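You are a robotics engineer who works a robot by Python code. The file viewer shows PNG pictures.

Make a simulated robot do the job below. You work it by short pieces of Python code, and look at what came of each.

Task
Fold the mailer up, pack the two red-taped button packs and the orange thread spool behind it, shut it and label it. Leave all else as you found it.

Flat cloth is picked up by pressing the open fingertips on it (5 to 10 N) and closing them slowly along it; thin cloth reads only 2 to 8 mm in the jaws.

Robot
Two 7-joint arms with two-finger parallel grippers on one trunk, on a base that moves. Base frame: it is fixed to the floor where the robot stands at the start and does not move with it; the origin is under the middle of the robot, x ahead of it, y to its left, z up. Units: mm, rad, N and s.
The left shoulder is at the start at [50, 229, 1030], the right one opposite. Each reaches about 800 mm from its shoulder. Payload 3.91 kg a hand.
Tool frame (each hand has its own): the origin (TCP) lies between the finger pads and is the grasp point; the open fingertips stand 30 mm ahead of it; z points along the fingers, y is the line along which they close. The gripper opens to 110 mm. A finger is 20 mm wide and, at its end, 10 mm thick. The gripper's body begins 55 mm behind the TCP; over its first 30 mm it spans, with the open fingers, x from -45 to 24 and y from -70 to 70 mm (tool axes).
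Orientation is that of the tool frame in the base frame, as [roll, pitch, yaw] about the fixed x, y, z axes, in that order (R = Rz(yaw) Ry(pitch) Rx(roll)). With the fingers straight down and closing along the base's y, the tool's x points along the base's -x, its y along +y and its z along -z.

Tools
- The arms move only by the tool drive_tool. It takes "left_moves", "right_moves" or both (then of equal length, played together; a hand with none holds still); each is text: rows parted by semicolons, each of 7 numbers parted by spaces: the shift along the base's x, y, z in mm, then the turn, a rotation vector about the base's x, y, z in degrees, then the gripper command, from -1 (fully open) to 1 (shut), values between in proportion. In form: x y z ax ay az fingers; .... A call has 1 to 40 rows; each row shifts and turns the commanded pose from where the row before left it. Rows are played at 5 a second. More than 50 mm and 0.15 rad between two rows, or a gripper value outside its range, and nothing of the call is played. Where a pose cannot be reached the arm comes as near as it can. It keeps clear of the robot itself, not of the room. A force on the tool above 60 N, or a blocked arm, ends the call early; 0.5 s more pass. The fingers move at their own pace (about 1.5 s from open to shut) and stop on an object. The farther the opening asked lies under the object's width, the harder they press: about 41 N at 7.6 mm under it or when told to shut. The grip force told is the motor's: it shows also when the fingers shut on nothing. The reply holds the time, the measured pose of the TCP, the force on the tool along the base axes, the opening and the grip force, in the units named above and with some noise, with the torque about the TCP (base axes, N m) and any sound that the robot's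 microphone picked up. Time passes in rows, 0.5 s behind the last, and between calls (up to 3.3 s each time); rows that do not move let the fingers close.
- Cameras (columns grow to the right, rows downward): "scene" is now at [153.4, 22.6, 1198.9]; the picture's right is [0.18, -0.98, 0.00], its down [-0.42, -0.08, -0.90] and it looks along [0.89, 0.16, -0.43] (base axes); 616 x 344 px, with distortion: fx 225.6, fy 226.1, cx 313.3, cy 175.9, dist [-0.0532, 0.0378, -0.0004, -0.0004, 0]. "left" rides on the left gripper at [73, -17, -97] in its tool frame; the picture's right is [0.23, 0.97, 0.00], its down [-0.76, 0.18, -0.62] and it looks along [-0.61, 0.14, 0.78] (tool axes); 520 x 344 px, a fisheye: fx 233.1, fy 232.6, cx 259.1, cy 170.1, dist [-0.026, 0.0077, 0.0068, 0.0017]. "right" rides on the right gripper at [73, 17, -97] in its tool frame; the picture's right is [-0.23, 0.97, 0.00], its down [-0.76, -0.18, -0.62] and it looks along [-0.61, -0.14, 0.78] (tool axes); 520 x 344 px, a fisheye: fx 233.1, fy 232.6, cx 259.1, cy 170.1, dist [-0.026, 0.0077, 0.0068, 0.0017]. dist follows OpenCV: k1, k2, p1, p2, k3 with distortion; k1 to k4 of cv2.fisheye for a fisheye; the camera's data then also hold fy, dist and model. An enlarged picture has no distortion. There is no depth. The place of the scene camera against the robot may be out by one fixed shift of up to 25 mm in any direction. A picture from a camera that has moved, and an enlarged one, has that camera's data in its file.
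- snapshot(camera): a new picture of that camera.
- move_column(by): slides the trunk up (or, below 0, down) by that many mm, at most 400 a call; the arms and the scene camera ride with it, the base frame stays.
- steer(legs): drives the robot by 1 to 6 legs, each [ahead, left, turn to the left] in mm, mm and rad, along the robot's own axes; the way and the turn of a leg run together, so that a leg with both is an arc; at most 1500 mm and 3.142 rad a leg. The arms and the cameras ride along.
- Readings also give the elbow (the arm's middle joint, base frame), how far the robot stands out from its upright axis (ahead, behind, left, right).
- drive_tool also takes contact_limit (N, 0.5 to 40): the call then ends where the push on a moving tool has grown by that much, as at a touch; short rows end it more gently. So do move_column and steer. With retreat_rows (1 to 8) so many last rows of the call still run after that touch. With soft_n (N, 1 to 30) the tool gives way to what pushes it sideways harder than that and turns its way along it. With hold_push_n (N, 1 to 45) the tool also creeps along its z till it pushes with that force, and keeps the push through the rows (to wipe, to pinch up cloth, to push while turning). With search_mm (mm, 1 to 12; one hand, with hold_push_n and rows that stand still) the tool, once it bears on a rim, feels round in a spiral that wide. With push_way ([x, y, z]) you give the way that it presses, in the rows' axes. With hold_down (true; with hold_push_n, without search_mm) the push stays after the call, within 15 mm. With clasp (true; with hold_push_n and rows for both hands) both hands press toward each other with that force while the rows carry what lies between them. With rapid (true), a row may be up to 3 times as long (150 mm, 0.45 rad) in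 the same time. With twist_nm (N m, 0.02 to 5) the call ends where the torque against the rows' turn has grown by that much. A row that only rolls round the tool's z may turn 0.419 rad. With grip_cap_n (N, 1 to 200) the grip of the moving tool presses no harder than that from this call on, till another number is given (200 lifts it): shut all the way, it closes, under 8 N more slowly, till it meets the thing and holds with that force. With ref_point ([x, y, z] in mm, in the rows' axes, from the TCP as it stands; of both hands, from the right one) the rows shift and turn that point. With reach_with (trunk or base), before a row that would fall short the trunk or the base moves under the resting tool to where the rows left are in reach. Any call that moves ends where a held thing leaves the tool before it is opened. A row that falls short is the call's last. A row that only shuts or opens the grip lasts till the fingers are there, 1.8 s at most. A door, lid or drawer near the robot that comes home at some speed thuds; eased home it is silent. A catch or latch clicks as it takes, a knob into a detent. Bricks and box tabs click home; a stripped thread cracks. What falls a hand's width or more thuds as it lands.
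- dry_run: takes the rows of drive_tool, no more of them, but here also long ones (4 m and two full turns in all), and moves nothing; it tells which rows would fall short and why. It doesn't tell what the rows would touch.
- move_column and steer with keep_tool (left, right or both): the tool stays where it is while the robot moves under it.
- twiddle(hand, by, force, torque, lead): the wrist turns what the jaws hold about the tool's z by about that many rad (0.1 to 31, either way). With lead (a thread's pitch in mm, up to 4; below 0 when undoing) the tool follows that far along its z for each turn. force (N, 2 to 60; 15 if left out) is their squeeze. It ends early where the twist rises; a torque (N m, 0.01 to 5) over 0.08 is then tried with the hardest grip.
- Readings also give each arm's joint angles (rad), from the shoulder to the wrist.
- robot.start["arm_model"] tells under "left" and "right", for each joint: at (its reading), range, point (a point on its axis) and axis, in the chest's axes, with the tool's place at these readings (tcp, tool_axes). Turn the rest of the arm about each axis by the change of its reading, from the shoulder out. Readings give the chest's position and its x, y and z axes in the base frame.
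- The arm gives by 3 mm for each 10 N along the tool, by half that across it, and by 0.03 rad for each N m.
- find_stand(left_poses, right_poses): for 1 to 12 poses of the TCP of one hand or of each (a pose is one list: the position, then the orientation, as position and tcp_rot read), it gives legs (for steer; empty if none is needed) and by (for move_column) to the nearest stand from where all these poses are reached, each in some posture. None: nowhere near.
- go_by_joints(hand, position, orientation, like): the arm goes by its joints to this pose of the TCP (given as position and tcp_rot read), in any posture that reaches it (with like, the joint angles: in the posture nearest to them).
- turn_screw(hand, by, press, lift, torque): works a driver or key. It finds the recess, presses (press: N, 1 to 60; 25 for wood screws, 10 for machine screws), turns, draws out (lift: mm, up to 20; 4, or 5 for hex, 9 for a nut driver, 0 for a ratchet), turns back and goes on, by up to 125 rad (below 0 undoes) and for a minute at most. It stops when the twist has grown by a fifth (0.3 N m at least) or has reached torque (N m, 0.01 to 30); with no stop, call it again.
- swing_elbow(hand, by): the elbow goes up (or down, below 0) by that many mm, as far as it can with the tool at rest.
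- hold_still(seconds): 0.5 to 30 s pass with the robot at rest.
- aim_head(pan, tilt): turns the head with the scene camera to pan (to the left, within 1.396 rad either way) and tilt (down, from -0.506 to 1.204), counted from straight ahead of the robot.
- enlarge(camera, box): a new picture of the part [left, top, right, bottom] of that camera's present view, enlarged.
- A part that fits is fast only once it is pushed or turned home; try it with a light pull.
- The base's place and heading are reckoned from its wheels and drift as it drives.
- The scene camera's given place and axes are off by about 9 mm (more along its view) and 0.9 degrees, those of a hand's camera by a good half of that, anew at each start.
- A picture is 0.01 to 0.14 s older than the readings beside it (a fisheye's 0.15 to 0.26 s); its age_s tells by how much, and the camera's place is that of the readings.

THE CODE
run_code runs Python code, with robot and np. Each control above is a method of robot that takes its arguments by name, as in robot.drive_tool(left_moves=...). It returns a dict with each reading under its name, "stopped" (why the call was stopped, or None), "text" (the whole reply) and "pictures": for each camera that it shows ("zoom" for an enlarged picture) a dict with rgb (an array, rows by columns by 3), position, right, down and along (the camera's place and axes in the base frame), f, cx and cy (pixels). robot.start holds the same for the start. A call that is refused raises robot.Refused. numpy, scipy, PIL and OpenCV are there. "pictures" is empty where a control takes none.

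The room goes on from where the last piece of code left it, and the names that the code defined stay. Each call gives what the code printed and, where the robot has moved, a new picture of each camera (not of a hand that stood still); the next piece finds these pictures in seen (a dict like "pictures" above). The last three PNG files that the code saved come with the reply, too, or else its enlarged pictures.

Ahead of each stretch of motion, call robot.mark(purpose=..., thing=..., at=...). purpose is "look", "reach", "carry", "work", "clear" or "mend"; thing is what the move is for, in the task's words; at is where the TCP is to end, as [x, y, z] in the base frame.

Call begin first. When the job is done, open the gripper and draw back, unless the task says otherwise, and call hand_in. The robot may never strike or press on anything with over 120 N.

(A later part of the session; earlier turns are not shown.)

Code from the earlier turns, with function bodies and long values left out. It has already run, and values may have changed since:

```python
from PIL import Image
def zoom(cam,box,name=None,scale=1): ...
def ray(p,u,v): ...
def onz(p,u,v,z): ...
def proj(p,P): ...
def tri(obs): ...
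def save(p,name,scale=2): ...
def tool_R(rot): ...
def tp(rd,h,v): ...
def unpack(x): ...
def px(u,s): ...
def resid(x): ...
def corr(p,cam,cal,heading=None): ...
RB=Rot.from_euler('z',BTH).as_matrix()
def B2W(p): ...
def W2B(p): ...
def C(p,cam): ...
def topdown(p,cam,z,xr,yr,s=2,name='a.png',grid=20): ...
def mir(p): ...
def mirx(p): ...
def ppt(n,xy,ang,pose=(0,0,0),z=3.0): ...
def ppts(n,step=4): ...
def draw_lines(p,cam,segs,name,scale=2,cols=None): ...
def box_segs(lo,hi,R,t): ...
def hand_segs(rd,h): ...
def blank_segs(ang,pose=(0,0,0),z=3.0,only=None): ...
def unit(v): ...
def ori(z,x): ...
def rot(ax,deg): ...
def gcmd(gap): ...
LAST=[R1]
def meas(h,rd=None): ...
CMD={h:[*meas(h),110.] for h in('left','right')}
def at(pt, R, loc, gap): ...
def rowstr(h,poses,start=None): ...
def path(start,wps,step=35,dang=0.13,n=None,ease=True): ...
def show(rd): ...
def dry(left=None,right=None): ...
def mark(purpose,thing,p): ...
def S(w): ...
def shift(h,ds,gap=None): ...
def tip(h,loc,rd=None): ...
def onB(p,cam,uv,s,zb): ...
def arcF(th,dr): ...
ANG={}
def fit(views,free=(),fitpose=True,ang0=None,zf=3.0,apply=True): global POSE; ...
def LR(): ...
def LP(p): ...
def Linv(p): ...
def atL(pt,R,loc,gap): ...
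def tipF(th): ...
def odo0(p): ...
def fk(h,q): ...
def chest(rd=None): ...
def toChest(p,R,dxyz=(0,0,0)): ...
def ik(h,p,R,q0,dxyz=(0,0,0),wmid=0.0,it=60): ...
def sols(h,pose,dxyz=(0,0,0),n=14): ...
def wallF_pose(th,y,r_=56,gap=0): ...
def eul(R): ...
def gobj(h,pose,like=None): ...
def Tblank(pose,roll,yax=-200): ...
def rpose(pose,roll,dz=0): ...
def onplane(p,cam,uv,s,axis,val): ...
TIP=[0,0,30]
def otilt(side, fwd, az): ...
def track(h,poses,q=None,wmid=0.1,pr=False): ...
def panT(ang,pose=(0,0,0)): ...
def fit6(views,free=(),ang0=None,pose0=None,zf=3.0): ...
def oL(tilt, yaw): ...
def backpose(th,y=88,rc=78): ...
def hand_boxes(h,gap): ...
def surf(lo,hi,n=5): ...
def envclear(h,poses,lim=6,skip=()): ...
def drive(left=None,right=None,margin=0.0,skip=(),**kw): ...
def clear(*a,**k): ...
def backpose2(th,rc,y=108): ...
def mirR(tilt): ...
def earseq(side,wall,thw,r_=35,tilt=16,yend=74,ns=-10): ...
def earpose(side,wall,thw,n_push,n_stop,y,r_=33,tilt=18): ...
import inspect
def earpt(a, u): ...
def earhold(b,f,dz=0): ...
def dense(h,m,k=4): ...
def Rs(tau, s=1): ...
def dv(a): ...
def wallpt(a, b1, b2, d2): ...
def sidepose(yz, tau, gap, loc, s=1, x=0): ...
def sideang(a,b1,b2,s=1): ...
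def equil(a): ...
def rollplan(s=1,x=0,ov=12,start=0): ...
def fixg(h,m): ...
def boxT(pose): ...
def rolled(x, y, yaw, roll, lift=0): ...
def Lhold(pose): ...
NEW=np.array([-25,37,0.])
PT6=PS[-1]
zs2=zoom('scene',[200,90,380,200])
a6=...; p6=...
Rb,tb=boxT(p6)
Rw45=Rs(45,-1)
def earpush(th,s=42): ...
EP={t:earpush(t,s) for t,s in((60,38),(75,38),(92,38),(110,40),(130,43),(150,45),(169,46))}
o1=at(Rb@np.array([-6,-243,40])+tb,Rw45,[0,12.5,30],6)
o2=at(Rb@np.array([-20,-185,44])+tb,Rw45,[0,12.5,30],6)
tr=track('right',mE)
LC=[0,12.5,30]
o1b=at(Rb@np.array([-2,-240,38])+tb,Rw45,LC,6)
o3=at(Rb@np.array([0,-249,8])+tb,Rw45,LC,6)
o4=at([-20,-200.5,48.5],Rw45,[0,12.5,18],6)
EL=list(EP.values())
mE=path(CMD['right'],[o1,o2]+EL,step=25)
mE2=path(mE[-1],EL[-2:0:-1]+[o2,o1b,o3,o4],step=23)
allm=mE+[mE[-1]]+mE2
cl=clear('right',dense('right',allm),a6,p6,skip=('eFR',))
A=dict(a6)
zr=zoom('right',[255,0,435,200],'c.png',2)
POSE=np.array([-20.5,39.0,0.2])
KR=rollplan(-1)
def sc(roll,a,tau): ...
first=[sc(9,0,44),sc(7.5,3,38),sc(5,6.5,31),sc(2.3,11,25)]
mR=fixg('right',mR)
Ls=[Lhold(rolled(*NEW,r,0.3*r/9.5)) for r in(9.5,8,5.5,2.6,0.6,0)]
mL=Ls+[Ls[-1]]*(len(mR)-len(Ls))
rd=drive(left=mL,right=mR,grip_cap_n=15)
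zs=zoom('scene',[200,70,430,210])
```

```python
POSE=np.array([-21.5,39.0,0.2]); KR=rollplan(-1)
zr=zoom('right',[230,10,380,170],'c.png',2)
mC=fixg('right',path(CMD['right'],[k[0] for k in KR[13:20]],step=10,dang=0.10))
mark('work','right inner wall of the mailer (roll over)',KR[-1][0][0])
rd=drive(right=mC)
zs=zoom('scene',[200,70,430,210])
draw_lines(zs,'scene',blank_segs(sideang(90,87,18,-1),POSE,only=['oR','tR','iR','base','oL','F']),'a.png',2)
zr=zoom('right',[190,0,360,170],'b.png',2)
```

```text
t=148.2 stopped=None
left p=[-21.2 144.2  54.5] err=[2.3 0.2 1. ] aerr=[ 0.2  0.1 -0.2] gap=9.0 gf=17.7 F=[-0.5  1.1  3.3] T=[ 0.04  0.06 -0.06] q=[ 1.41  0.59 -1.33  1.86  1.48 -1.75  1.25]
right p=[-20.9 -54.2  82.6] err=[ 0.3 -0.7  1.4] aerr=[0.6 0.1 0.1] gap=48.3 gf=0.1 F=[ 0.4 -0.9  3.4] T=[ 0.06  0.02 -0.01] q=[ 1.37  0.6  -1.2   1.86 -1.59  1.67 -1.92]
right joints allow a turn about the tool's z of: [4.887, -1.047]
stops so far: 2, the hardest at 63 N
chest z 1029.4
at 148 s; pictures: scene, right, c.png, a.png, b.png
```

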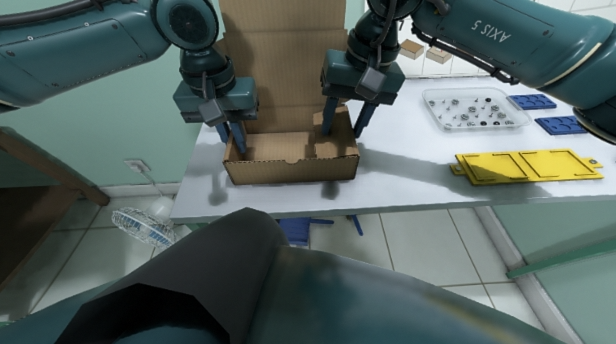

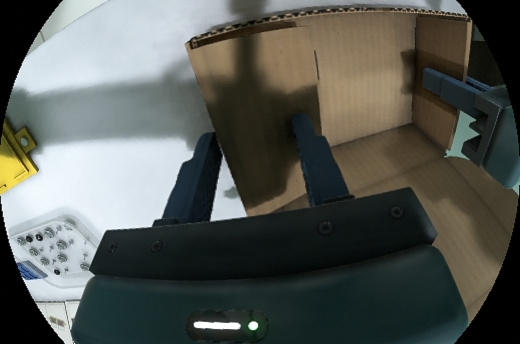

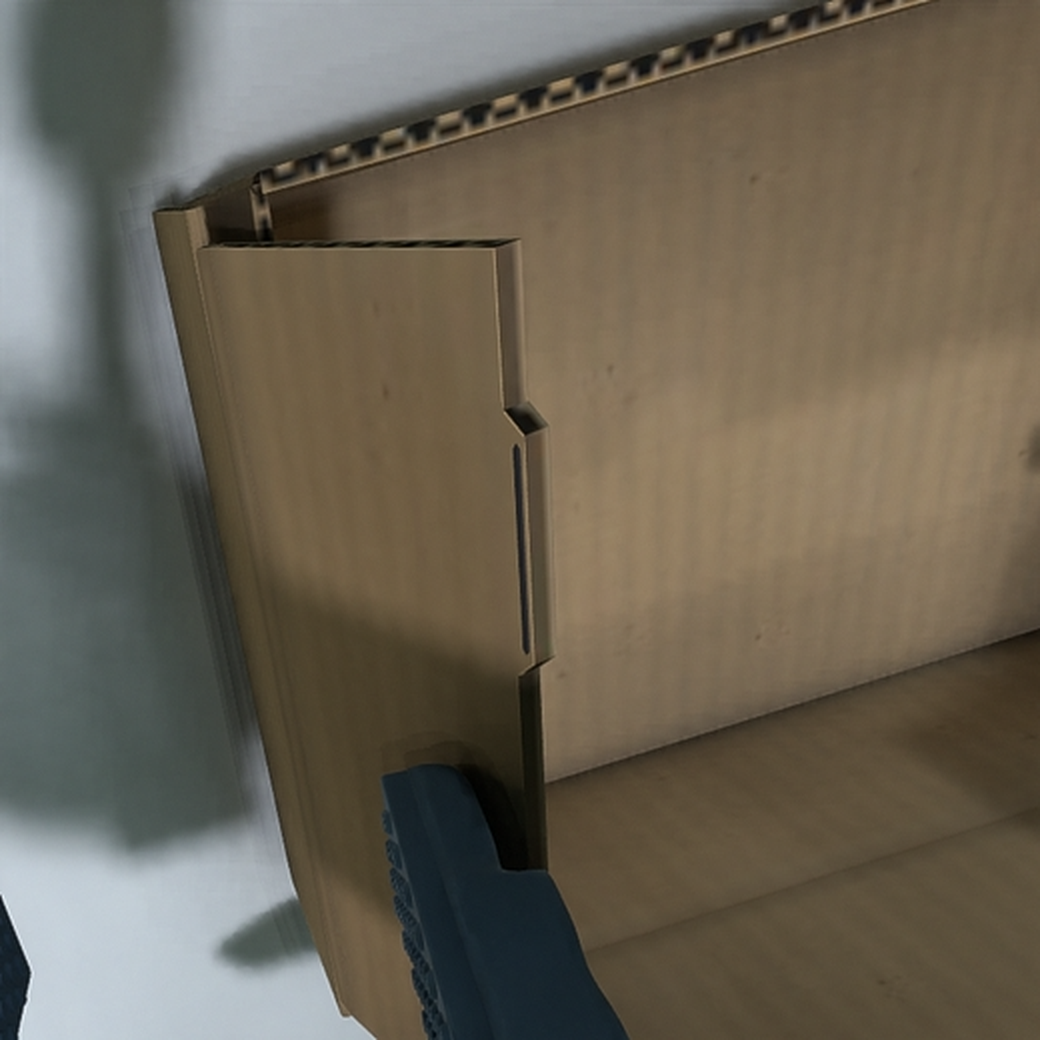

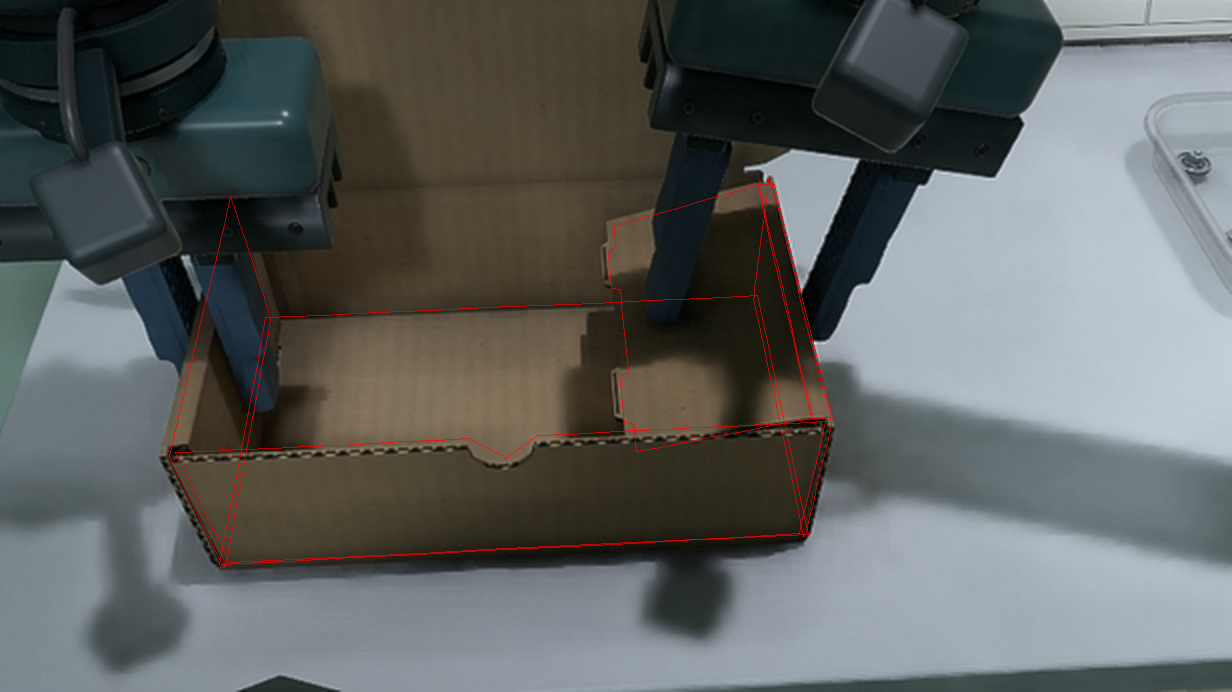

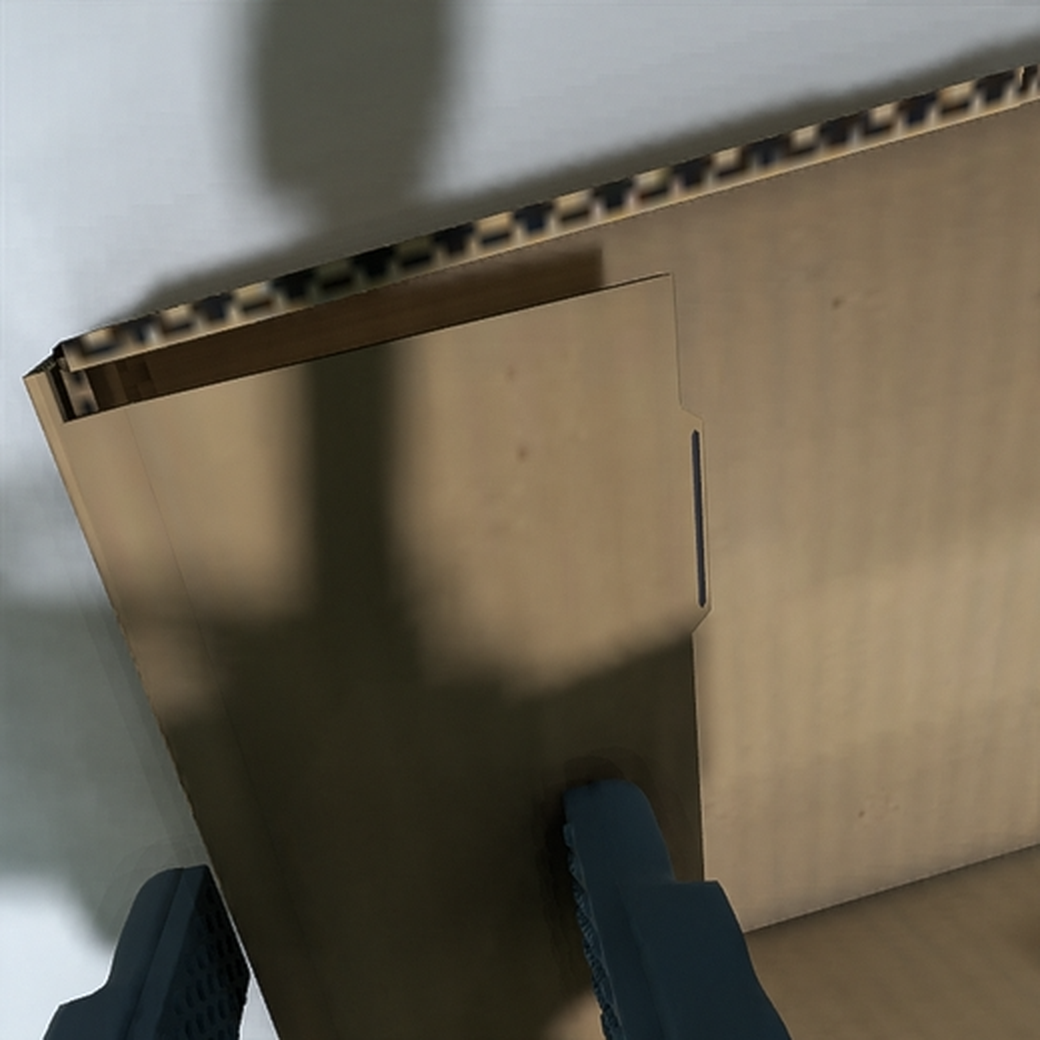

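```python
E_=[]
for b1,b2,tau,d,dz in((95,25,9,38,0),(96,39,6,37,0),(96,54,3,36.5,0),(94,68,1,36,0.5)):
    q=wallpt(90,b1,b2,d); g=(110-q[0])/np.cos(np.radians(tau)); q[1]+=dz
    E_.append(sidepose(q,tau,g,(0,0),-1))
pinR=atL([0,-105.3,31.8],Rs(0,-1),TIP,8)
mid=atL([0,-102.8,31.0],Rs(0,-1),TIP,14.5)
mD=path(CMD['right'],E_+[mid],n=9)
gs=[CMD['right'][2]]+[m[2] for m in mD]
mD=[[m[0],m[1],0.5*(gs[i]+gs[i+1])] for i,m in enumerate(mD)]+[[0.5*(mid[0]+pinR[0]),mid[1],13.0],pinR,pinR,pinR]
mD=fixg('right',mD)
print([round(m[2],1) for m in mD],[Linv(m[0]+m[1]@TIP)[1:].round(1).tolist() for m in mD])
rd=drive(right=mD,grip_cap_n=200)
zr=zoom('right',[200,20,320,140],'b.png',2)
zl=zoom('left',[10,30,110,170],'c.png',2)
```

```text
[48.1, 44.8, 41.2, 37.8, 34.1, 30.1, 25.4, 19.9, 15.8, 15.8, 8.0, 8.0, 8.0] [[-87.4, 48.4], [-88.8, 42.5], [-90.3, 39.2], [-92.0, 36.6], [-93.9, 34.0], [-95.9, 32.0], [-98.5, 30.6], [-101.4, 30.7], [-102.8, 31.0], [-104.0, 31.4], [-105.3, 31.8], [-105.3, 31.8], [-105.3, 31.8]]
t=150.9 stopped=None
left p=[-21.6 144.3  54.8] err=[1.9 0.3 1.3] aerr=[-0.1 -0.   0.1] gap=9.0 gf=18.0 F=[-0.7 -1.7  2. ] T=[-0.01 -0.03  0.  ] q=[ 1.41  0.58 -1.33  1.86  1.48 -1.75  1.25]
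right p=[-19.7 -65.5  64.3] err=[1.5 0.8 2.5] aerr=[ 0.8  0.1 -0.1] gap=11.4 gf=18.8 F=[0.  2.1 3.2] T=[0.38 0.07 0.04] q=[ 1.45  0.56 -1.35  1.83 -1.62  1.74 -1.88]
left_mean force: [1.65, -0.95, 2.69]
right_mean force: [-2.28, 0.52, 3.39]
right joints allow a turn about the tool's z of: [4.887, -1.047]
stops so far: 2, the hardest at 63 N
chest z 1029.1
at 151 s; pictures: scene, right, b.png, c.png
```

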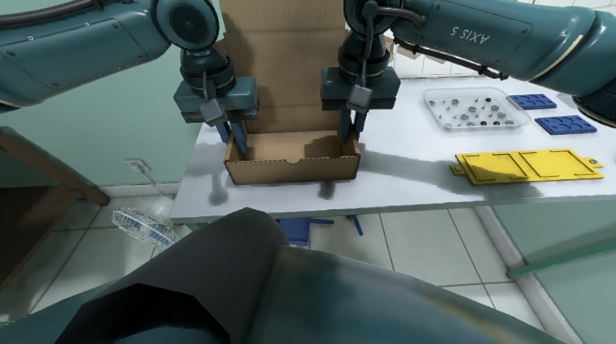

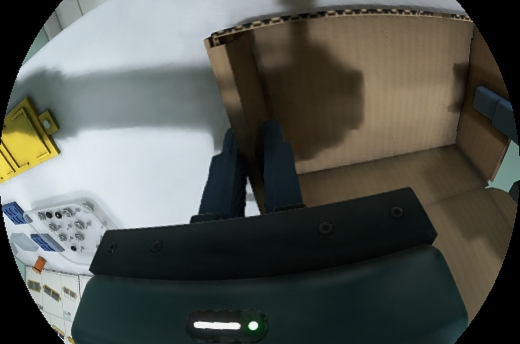

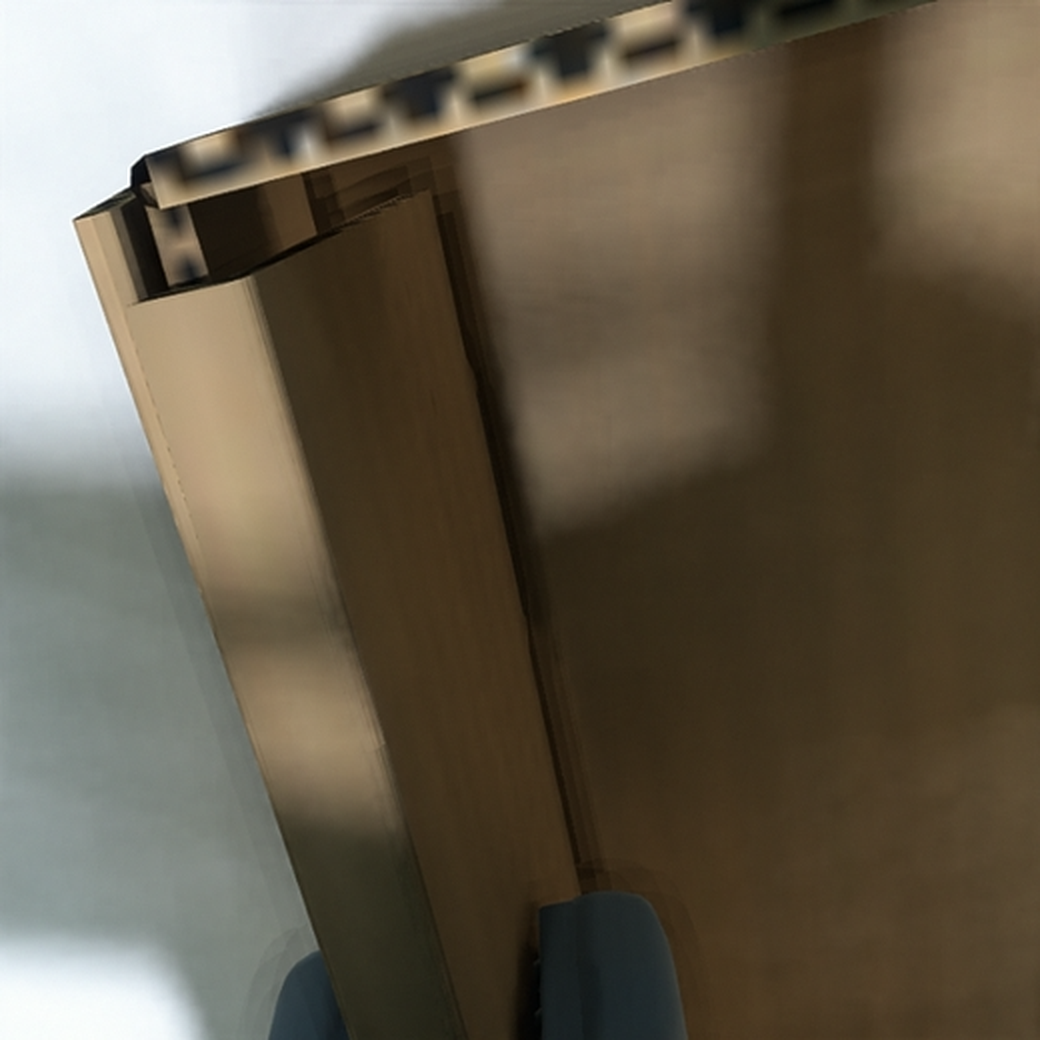

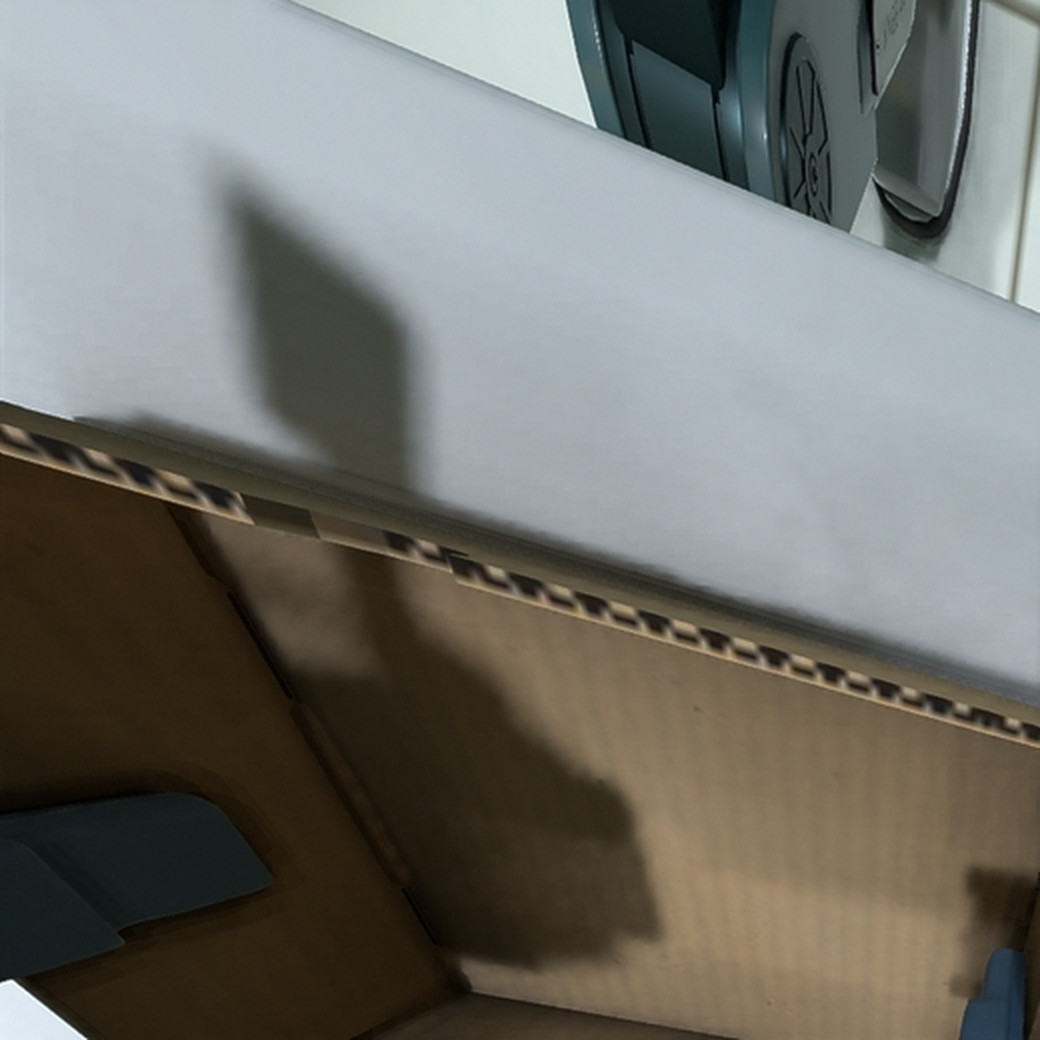

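```python
rd=drive(right=shift('right',[[0,0,2],[0,0,1],[0,0,0],[0,0,0]],gap=2))
zr=zoom('right',[200,20,320,140],'b.png',2)
zl=zoom('left',[15,40,85,170],'c.png',2)
```

```text
t=151.8 stopped=None
left p=[-21.6 144.8  54.8] err=[1.9 0.8 1.3] aerr=[-0.1 -0.1 -0.1] gap=9.0 gf=17.3 F=[-1.1  0.1  2.4] T=[-0.06 -0.   -0.08] q=[ 1.41  0.59 -1.33  1.86  1.48 -1.75  1.25]
right p=[-20.6 -65.6  63.9] err=[ 0.6  0.7 -0.9] aerr=[-0.   0.1 -0.2] gap=8.6 gf=41.1 F=[ 0.7 -0.8 -0.9] T=[-0.14 -0.04 -0.02] q=[ 1.46  0.55 -1.36  1.83 -1.62  1.75 -1.88]
left_mean force: [-0.86, 0.35, 3.18]
right_mean force: [1.36, -0.51, -0.9]
right joints allow a turn about the tool's z of: [4.887, -1.047]
stops so far: 2, the hardest at 63 N
chest z 1029.0
at 152 s; pictures: scene, right, b.png, c.png
```

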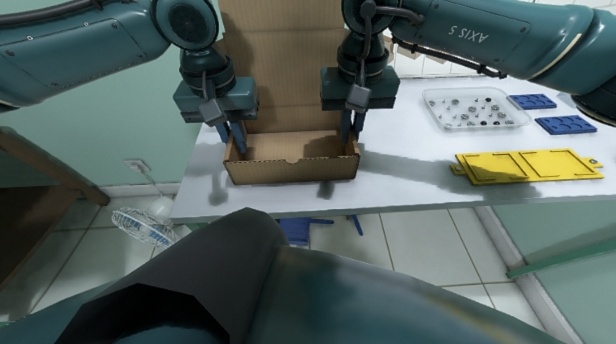

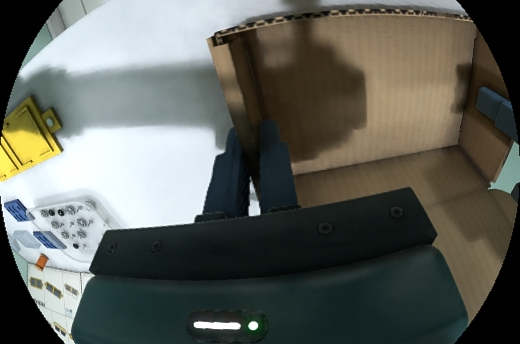

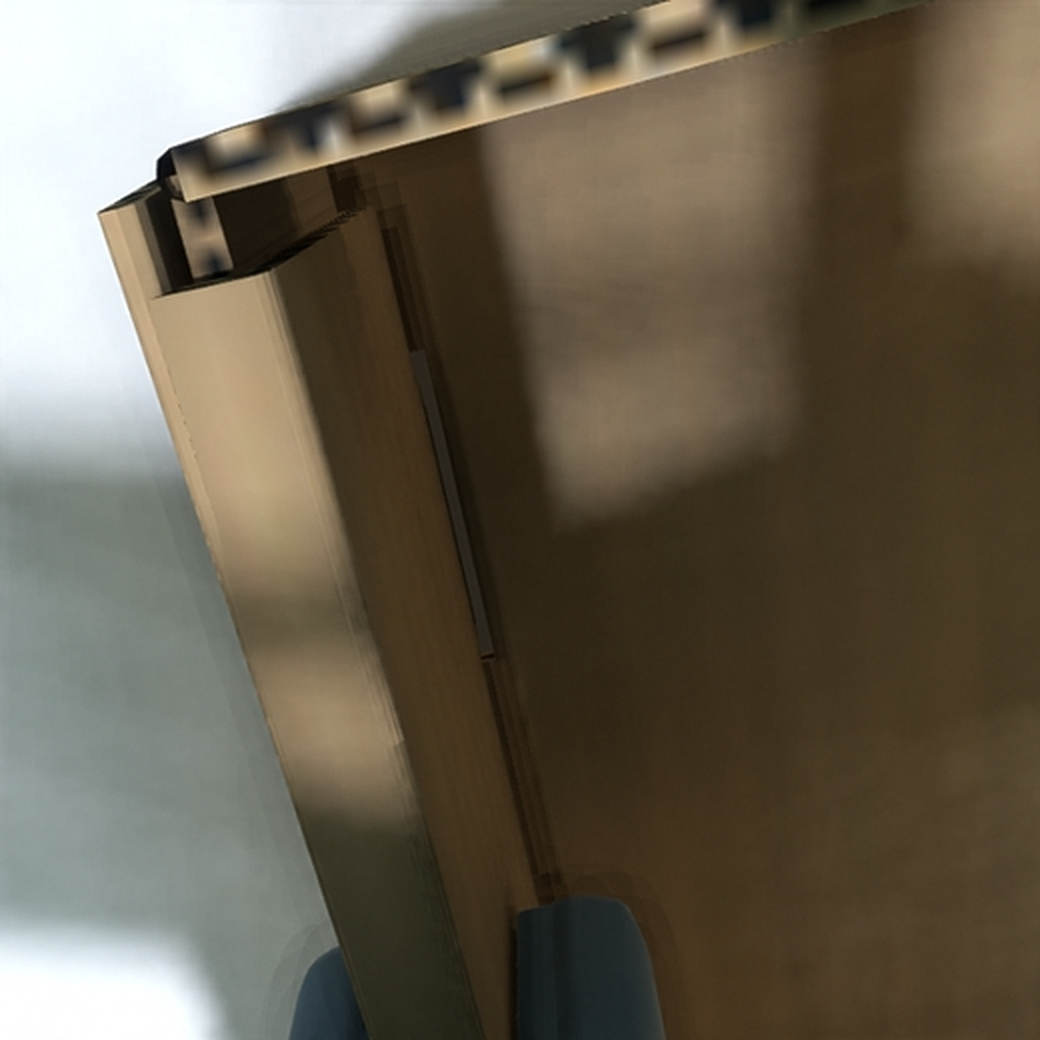

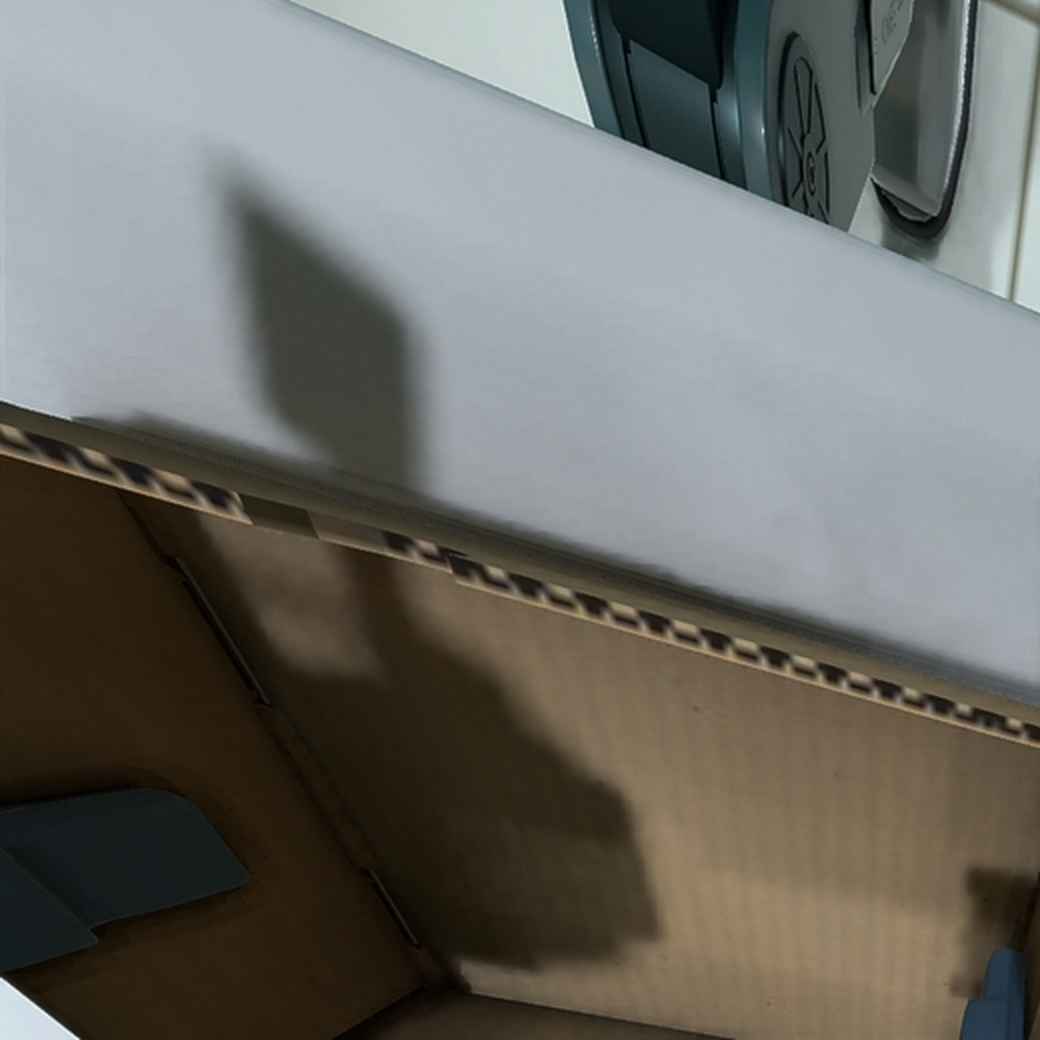

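```python
mark('work','right inner wall of the mailer (press tabs home)',CMD['right'][0]+[0,0,-12])
rd=drive(right=shift('right',[[0,0,0],[0,0,-3],[0,0,-3],[0,0,-3],[0,0,-3],[0,0,0],[0,0,0]],gap=0),grip_cap_n=8)
zr=zoom('right',[200,20,320,140],'b.png',2)
zl=zoom('left',[15,40,85,170],'c.png',2)
```

```text
t=153.4 stopped=None
left p=[-22.5 143.9  53.6] err=[ 1.  -0.1  0.1] aerr=[-0.1 -0.2 -0.1] gap=9.0 gf=17.3 F=[0.1 1.8 4.4] T=[-0.01  0.    0.  ] q=[ 1.41  0.58 -1.33  1.86  1.48 -1.75  1.25]
right p=[-18.8 -66.2  58.9] err=[2.3 0.1 6.1] aerr=[-0.2  0.1 -0. ] gap=9.6 gf=9.5 F=[ 2.  -1.8 10.4] T=[-0.06  0.01  0.03] q=[ 1.45  0.55 -1.36  1.83 -1.64  1.74 -1.88]
left_mean force: [0.01, 1.92, 2.88]
right_mean force: [2.1, -2.21, 11.25]
right joints allow a turn about the tool's z of: [4.887, -1.047]
heard: click, click
stops so far: 2, the hardest at 63 N
chest z 1029.0
at 153 s; pictures: scene, right, b.png, c.png
```

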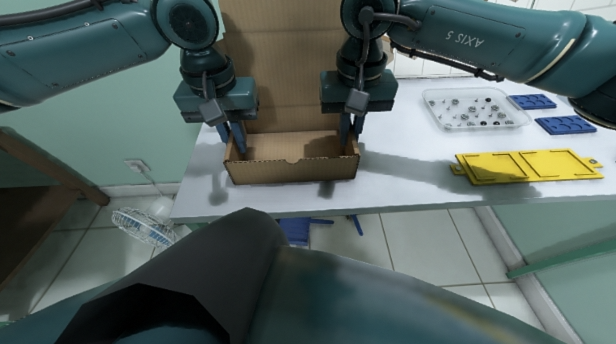

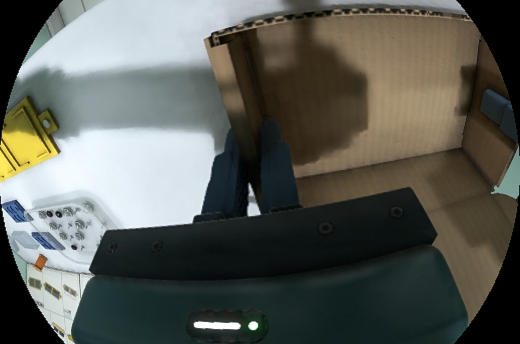

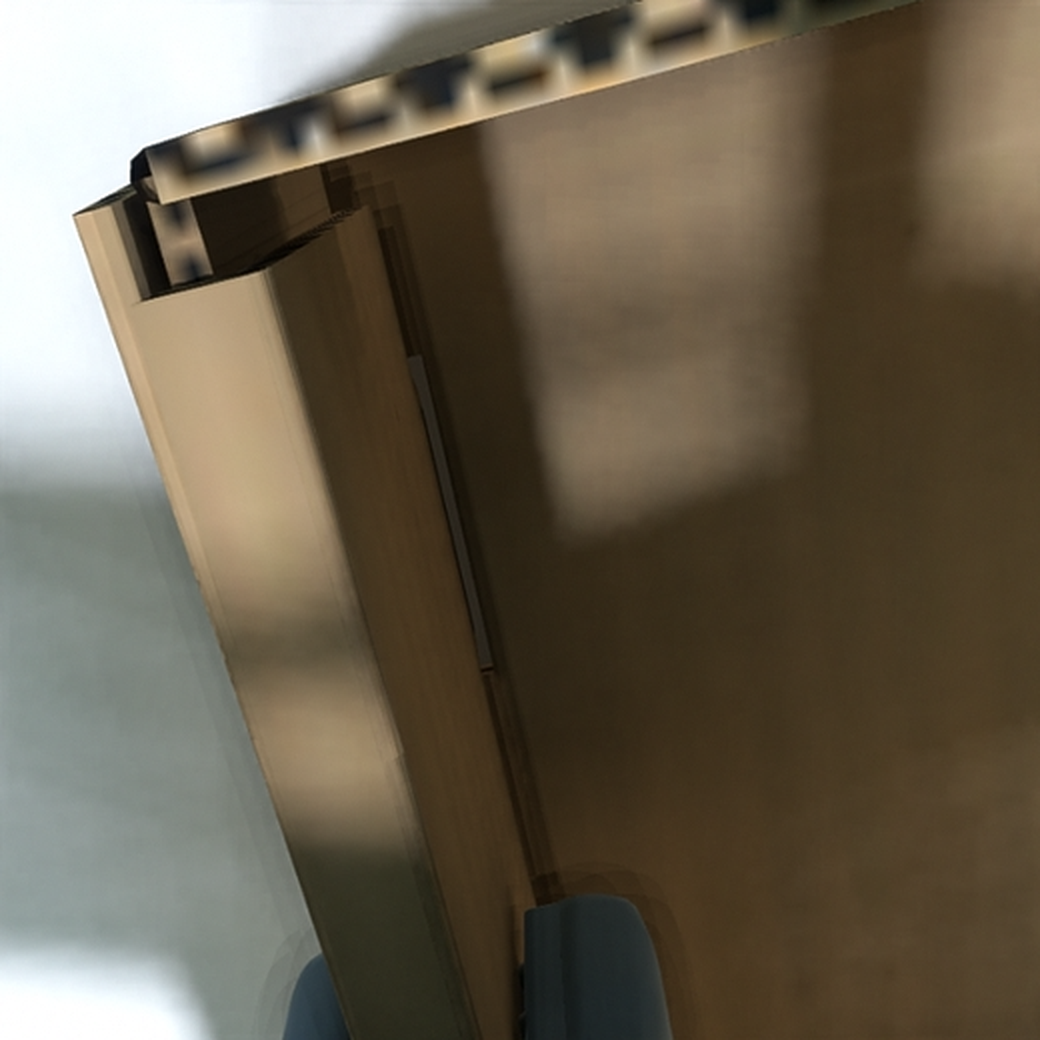

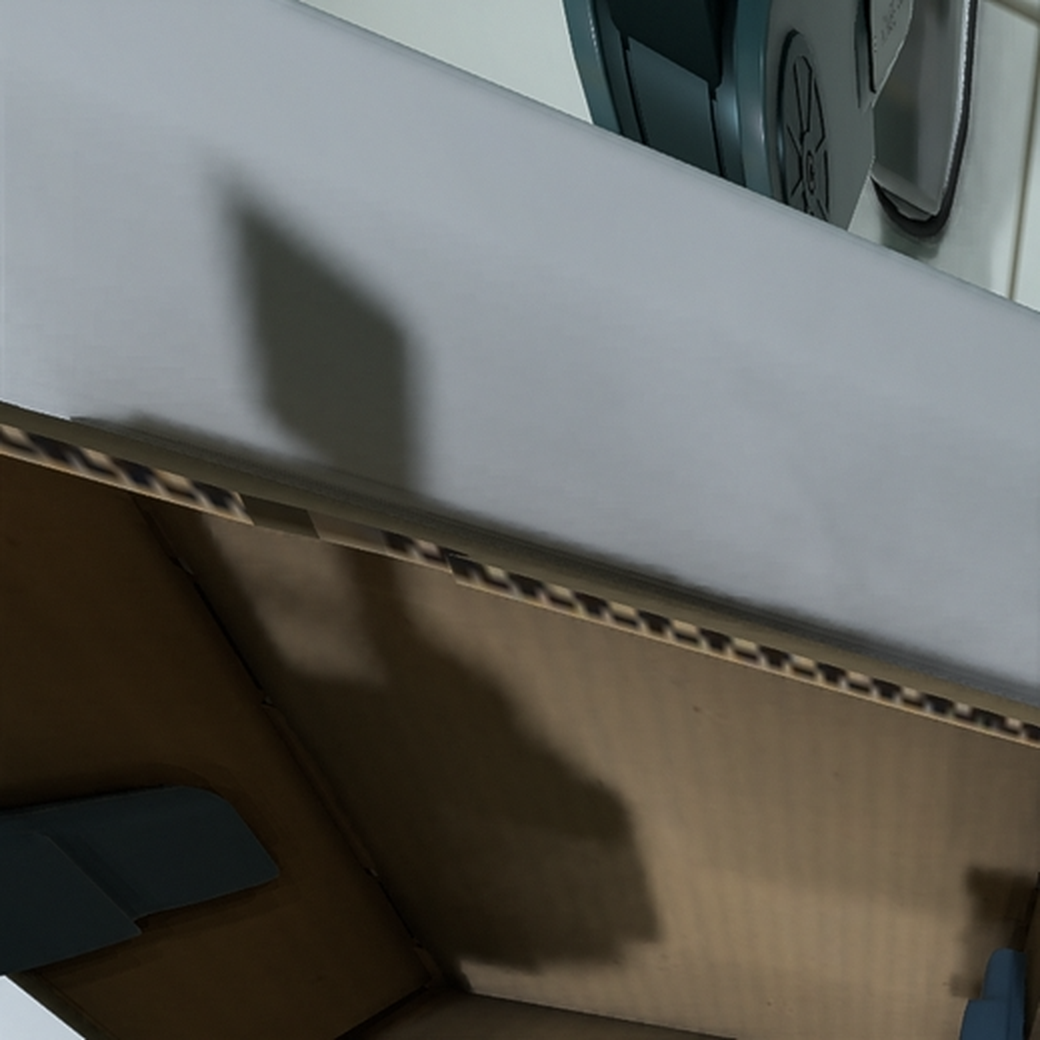

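```python
ANG.update({'oR':90,'tR':90,'iR':90,'eFR':90,'eBR':90})
Image.fromarray(robot.start['pictures']['scene']['rgb']).resize((1232,688),Image.LANCZOS).save('c.png')
mark('look','button packs and thread spool',CMD['right'][0])
rd=robot.aim_head(pan=-0.95,tilt=0.62); LAST[0]=rd
ps=robot.snapshot(camera='scene')['pictures']['scene']
Image.fromarray(ps['rgb']).resize((1232,688),Image.LANCZOS).save('a.png')
```

```text
at 155 s; pictures: scene, c.png, a.png
```

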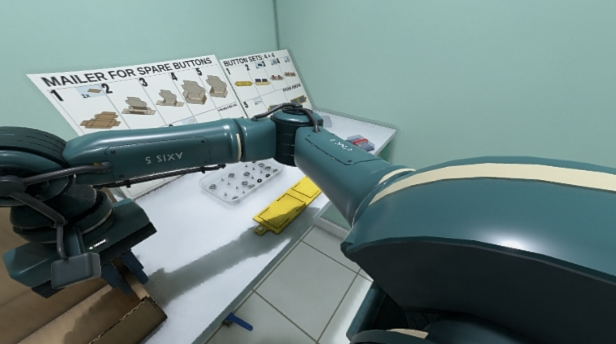

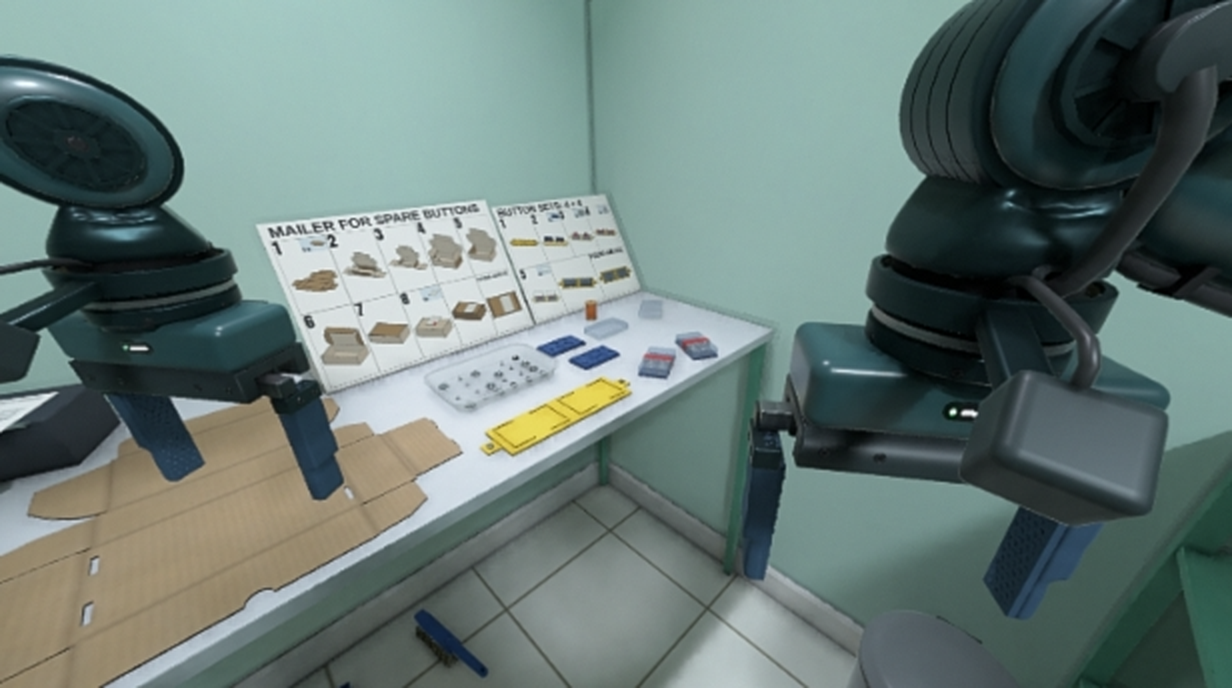

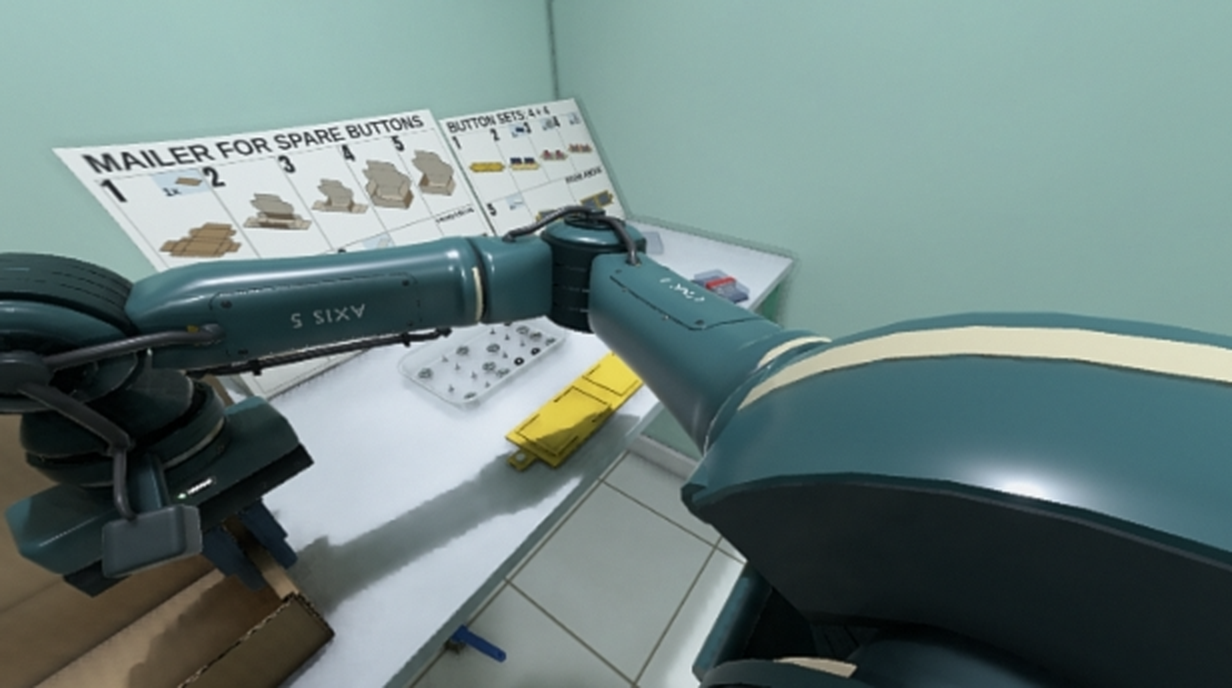

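```python
p0s=robot.start['pictures']['scene']
im=Image.fromarray(p0s['rgb']).crop((260,135,380,205)).resize((1200,700),Image.BICUBIC); im.save('a.png')
z1=zoom('scene',[315,110,395,160],'b.png',2)
z2=zoom('right',[0,170,90,290],'c.png',2)
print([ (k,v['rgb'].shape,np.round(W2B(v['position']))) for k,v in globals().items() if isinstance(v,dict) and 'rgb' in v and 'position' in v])
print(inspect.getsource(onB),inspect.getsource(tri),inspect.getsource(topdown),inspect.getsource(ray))
```

```text
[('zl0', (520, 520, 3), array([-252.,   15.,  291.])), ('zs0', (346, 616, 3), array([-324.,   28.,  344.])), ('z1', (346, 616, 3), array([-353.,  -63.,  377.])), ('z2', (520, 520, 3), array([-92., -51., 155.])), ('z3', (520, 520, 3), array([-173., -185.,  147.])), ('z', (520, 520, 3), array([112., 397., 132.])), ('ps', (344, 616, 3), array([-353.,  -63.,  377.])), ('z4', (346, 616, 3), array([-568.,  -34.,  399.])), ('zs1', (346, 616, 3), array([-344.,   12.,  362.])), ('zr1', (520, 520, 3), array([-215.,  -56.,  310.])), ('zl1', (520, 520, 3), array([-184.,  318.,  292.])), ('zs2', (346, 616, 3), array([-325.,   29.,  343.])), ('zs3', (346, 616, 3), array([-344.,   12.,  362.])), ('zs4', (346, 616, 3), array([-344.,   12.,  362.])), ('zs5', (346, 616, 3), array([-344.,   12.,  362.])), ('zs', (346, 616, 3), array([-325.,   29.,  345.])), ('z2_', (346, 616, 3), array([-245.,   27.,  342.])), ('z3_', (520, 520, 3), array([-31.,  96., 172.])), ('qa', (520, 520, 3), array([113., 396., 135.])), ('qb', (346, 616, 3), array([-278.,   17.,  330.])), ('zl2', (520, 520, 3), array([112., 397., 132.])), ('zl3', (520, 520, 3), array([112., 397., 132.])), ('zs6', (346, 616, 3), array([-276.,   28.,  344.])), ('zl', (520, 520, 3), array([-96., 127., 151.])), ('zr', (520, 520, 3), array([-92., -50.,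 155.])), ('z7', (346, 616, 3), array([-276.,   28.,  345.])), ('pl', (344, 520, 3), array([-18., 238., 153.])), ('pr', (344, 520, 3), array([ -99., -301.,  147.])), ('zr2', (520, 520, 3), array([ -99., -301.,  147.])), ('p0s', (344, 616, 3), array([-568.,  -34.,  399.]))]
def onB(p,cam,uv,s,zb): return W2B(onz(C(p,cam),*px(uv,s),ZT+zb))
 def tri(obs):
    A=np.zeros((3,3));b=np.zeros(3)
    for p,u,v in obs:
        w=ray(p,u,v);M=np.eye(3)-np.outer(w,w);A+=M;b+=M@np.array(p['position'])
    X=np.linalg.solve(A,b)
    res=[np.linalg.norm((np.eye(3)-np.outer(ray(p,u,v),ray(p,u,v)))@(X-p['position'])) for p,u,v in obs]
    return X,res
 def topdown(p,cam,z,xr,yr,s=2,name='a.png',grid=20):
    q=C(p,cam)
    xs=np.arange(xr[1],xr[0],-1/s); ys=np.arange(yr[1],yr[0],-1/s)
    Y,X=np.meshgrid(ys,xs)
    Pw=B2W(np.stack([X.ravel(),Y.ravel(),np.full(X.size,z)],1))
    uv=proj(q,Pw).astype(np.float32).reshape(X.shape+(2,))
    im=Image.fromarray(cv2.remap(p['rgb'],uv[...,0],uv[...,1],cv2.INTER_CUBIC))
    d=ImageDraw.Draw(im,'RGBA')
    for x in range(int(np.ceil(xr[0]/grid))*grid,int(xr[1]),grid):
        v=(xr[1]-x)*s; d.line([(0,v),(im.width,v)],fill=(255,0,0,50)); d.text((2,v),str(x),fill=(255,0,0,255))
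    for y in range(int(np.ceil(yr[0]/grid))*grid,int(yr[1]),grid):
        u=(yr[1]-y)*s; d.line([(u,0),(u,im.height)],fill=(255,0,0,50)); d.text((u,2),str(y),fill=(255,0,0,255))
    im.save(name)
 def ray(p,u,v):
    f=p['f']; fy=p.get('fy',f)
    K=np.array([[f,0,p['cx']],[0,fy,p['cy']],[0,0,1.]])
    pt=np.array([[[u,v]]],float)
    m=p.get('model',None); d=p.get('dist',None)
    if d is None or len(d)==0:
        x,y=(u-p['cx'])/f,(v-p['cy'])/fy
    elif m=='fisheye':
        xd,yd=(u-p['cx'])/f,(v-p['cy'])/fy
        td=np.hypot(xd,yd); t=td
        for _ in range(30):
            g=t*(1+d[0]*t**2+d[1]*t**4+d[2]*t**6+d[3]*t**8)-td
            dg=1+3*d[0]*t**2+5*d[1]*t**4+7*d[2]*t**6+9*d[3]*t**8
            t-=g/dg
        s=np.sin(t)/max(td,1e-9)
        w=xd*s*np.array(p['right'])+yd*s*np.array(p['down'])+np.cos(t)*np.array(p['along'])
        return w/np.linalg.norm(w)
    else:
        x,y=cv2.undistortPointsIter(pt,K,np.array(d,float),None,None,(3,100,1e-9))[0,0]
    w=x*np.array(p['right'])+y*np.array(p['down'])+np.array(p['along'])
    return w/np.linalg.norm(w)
at 155 s; pictures: a.png, b.png, c.png
```

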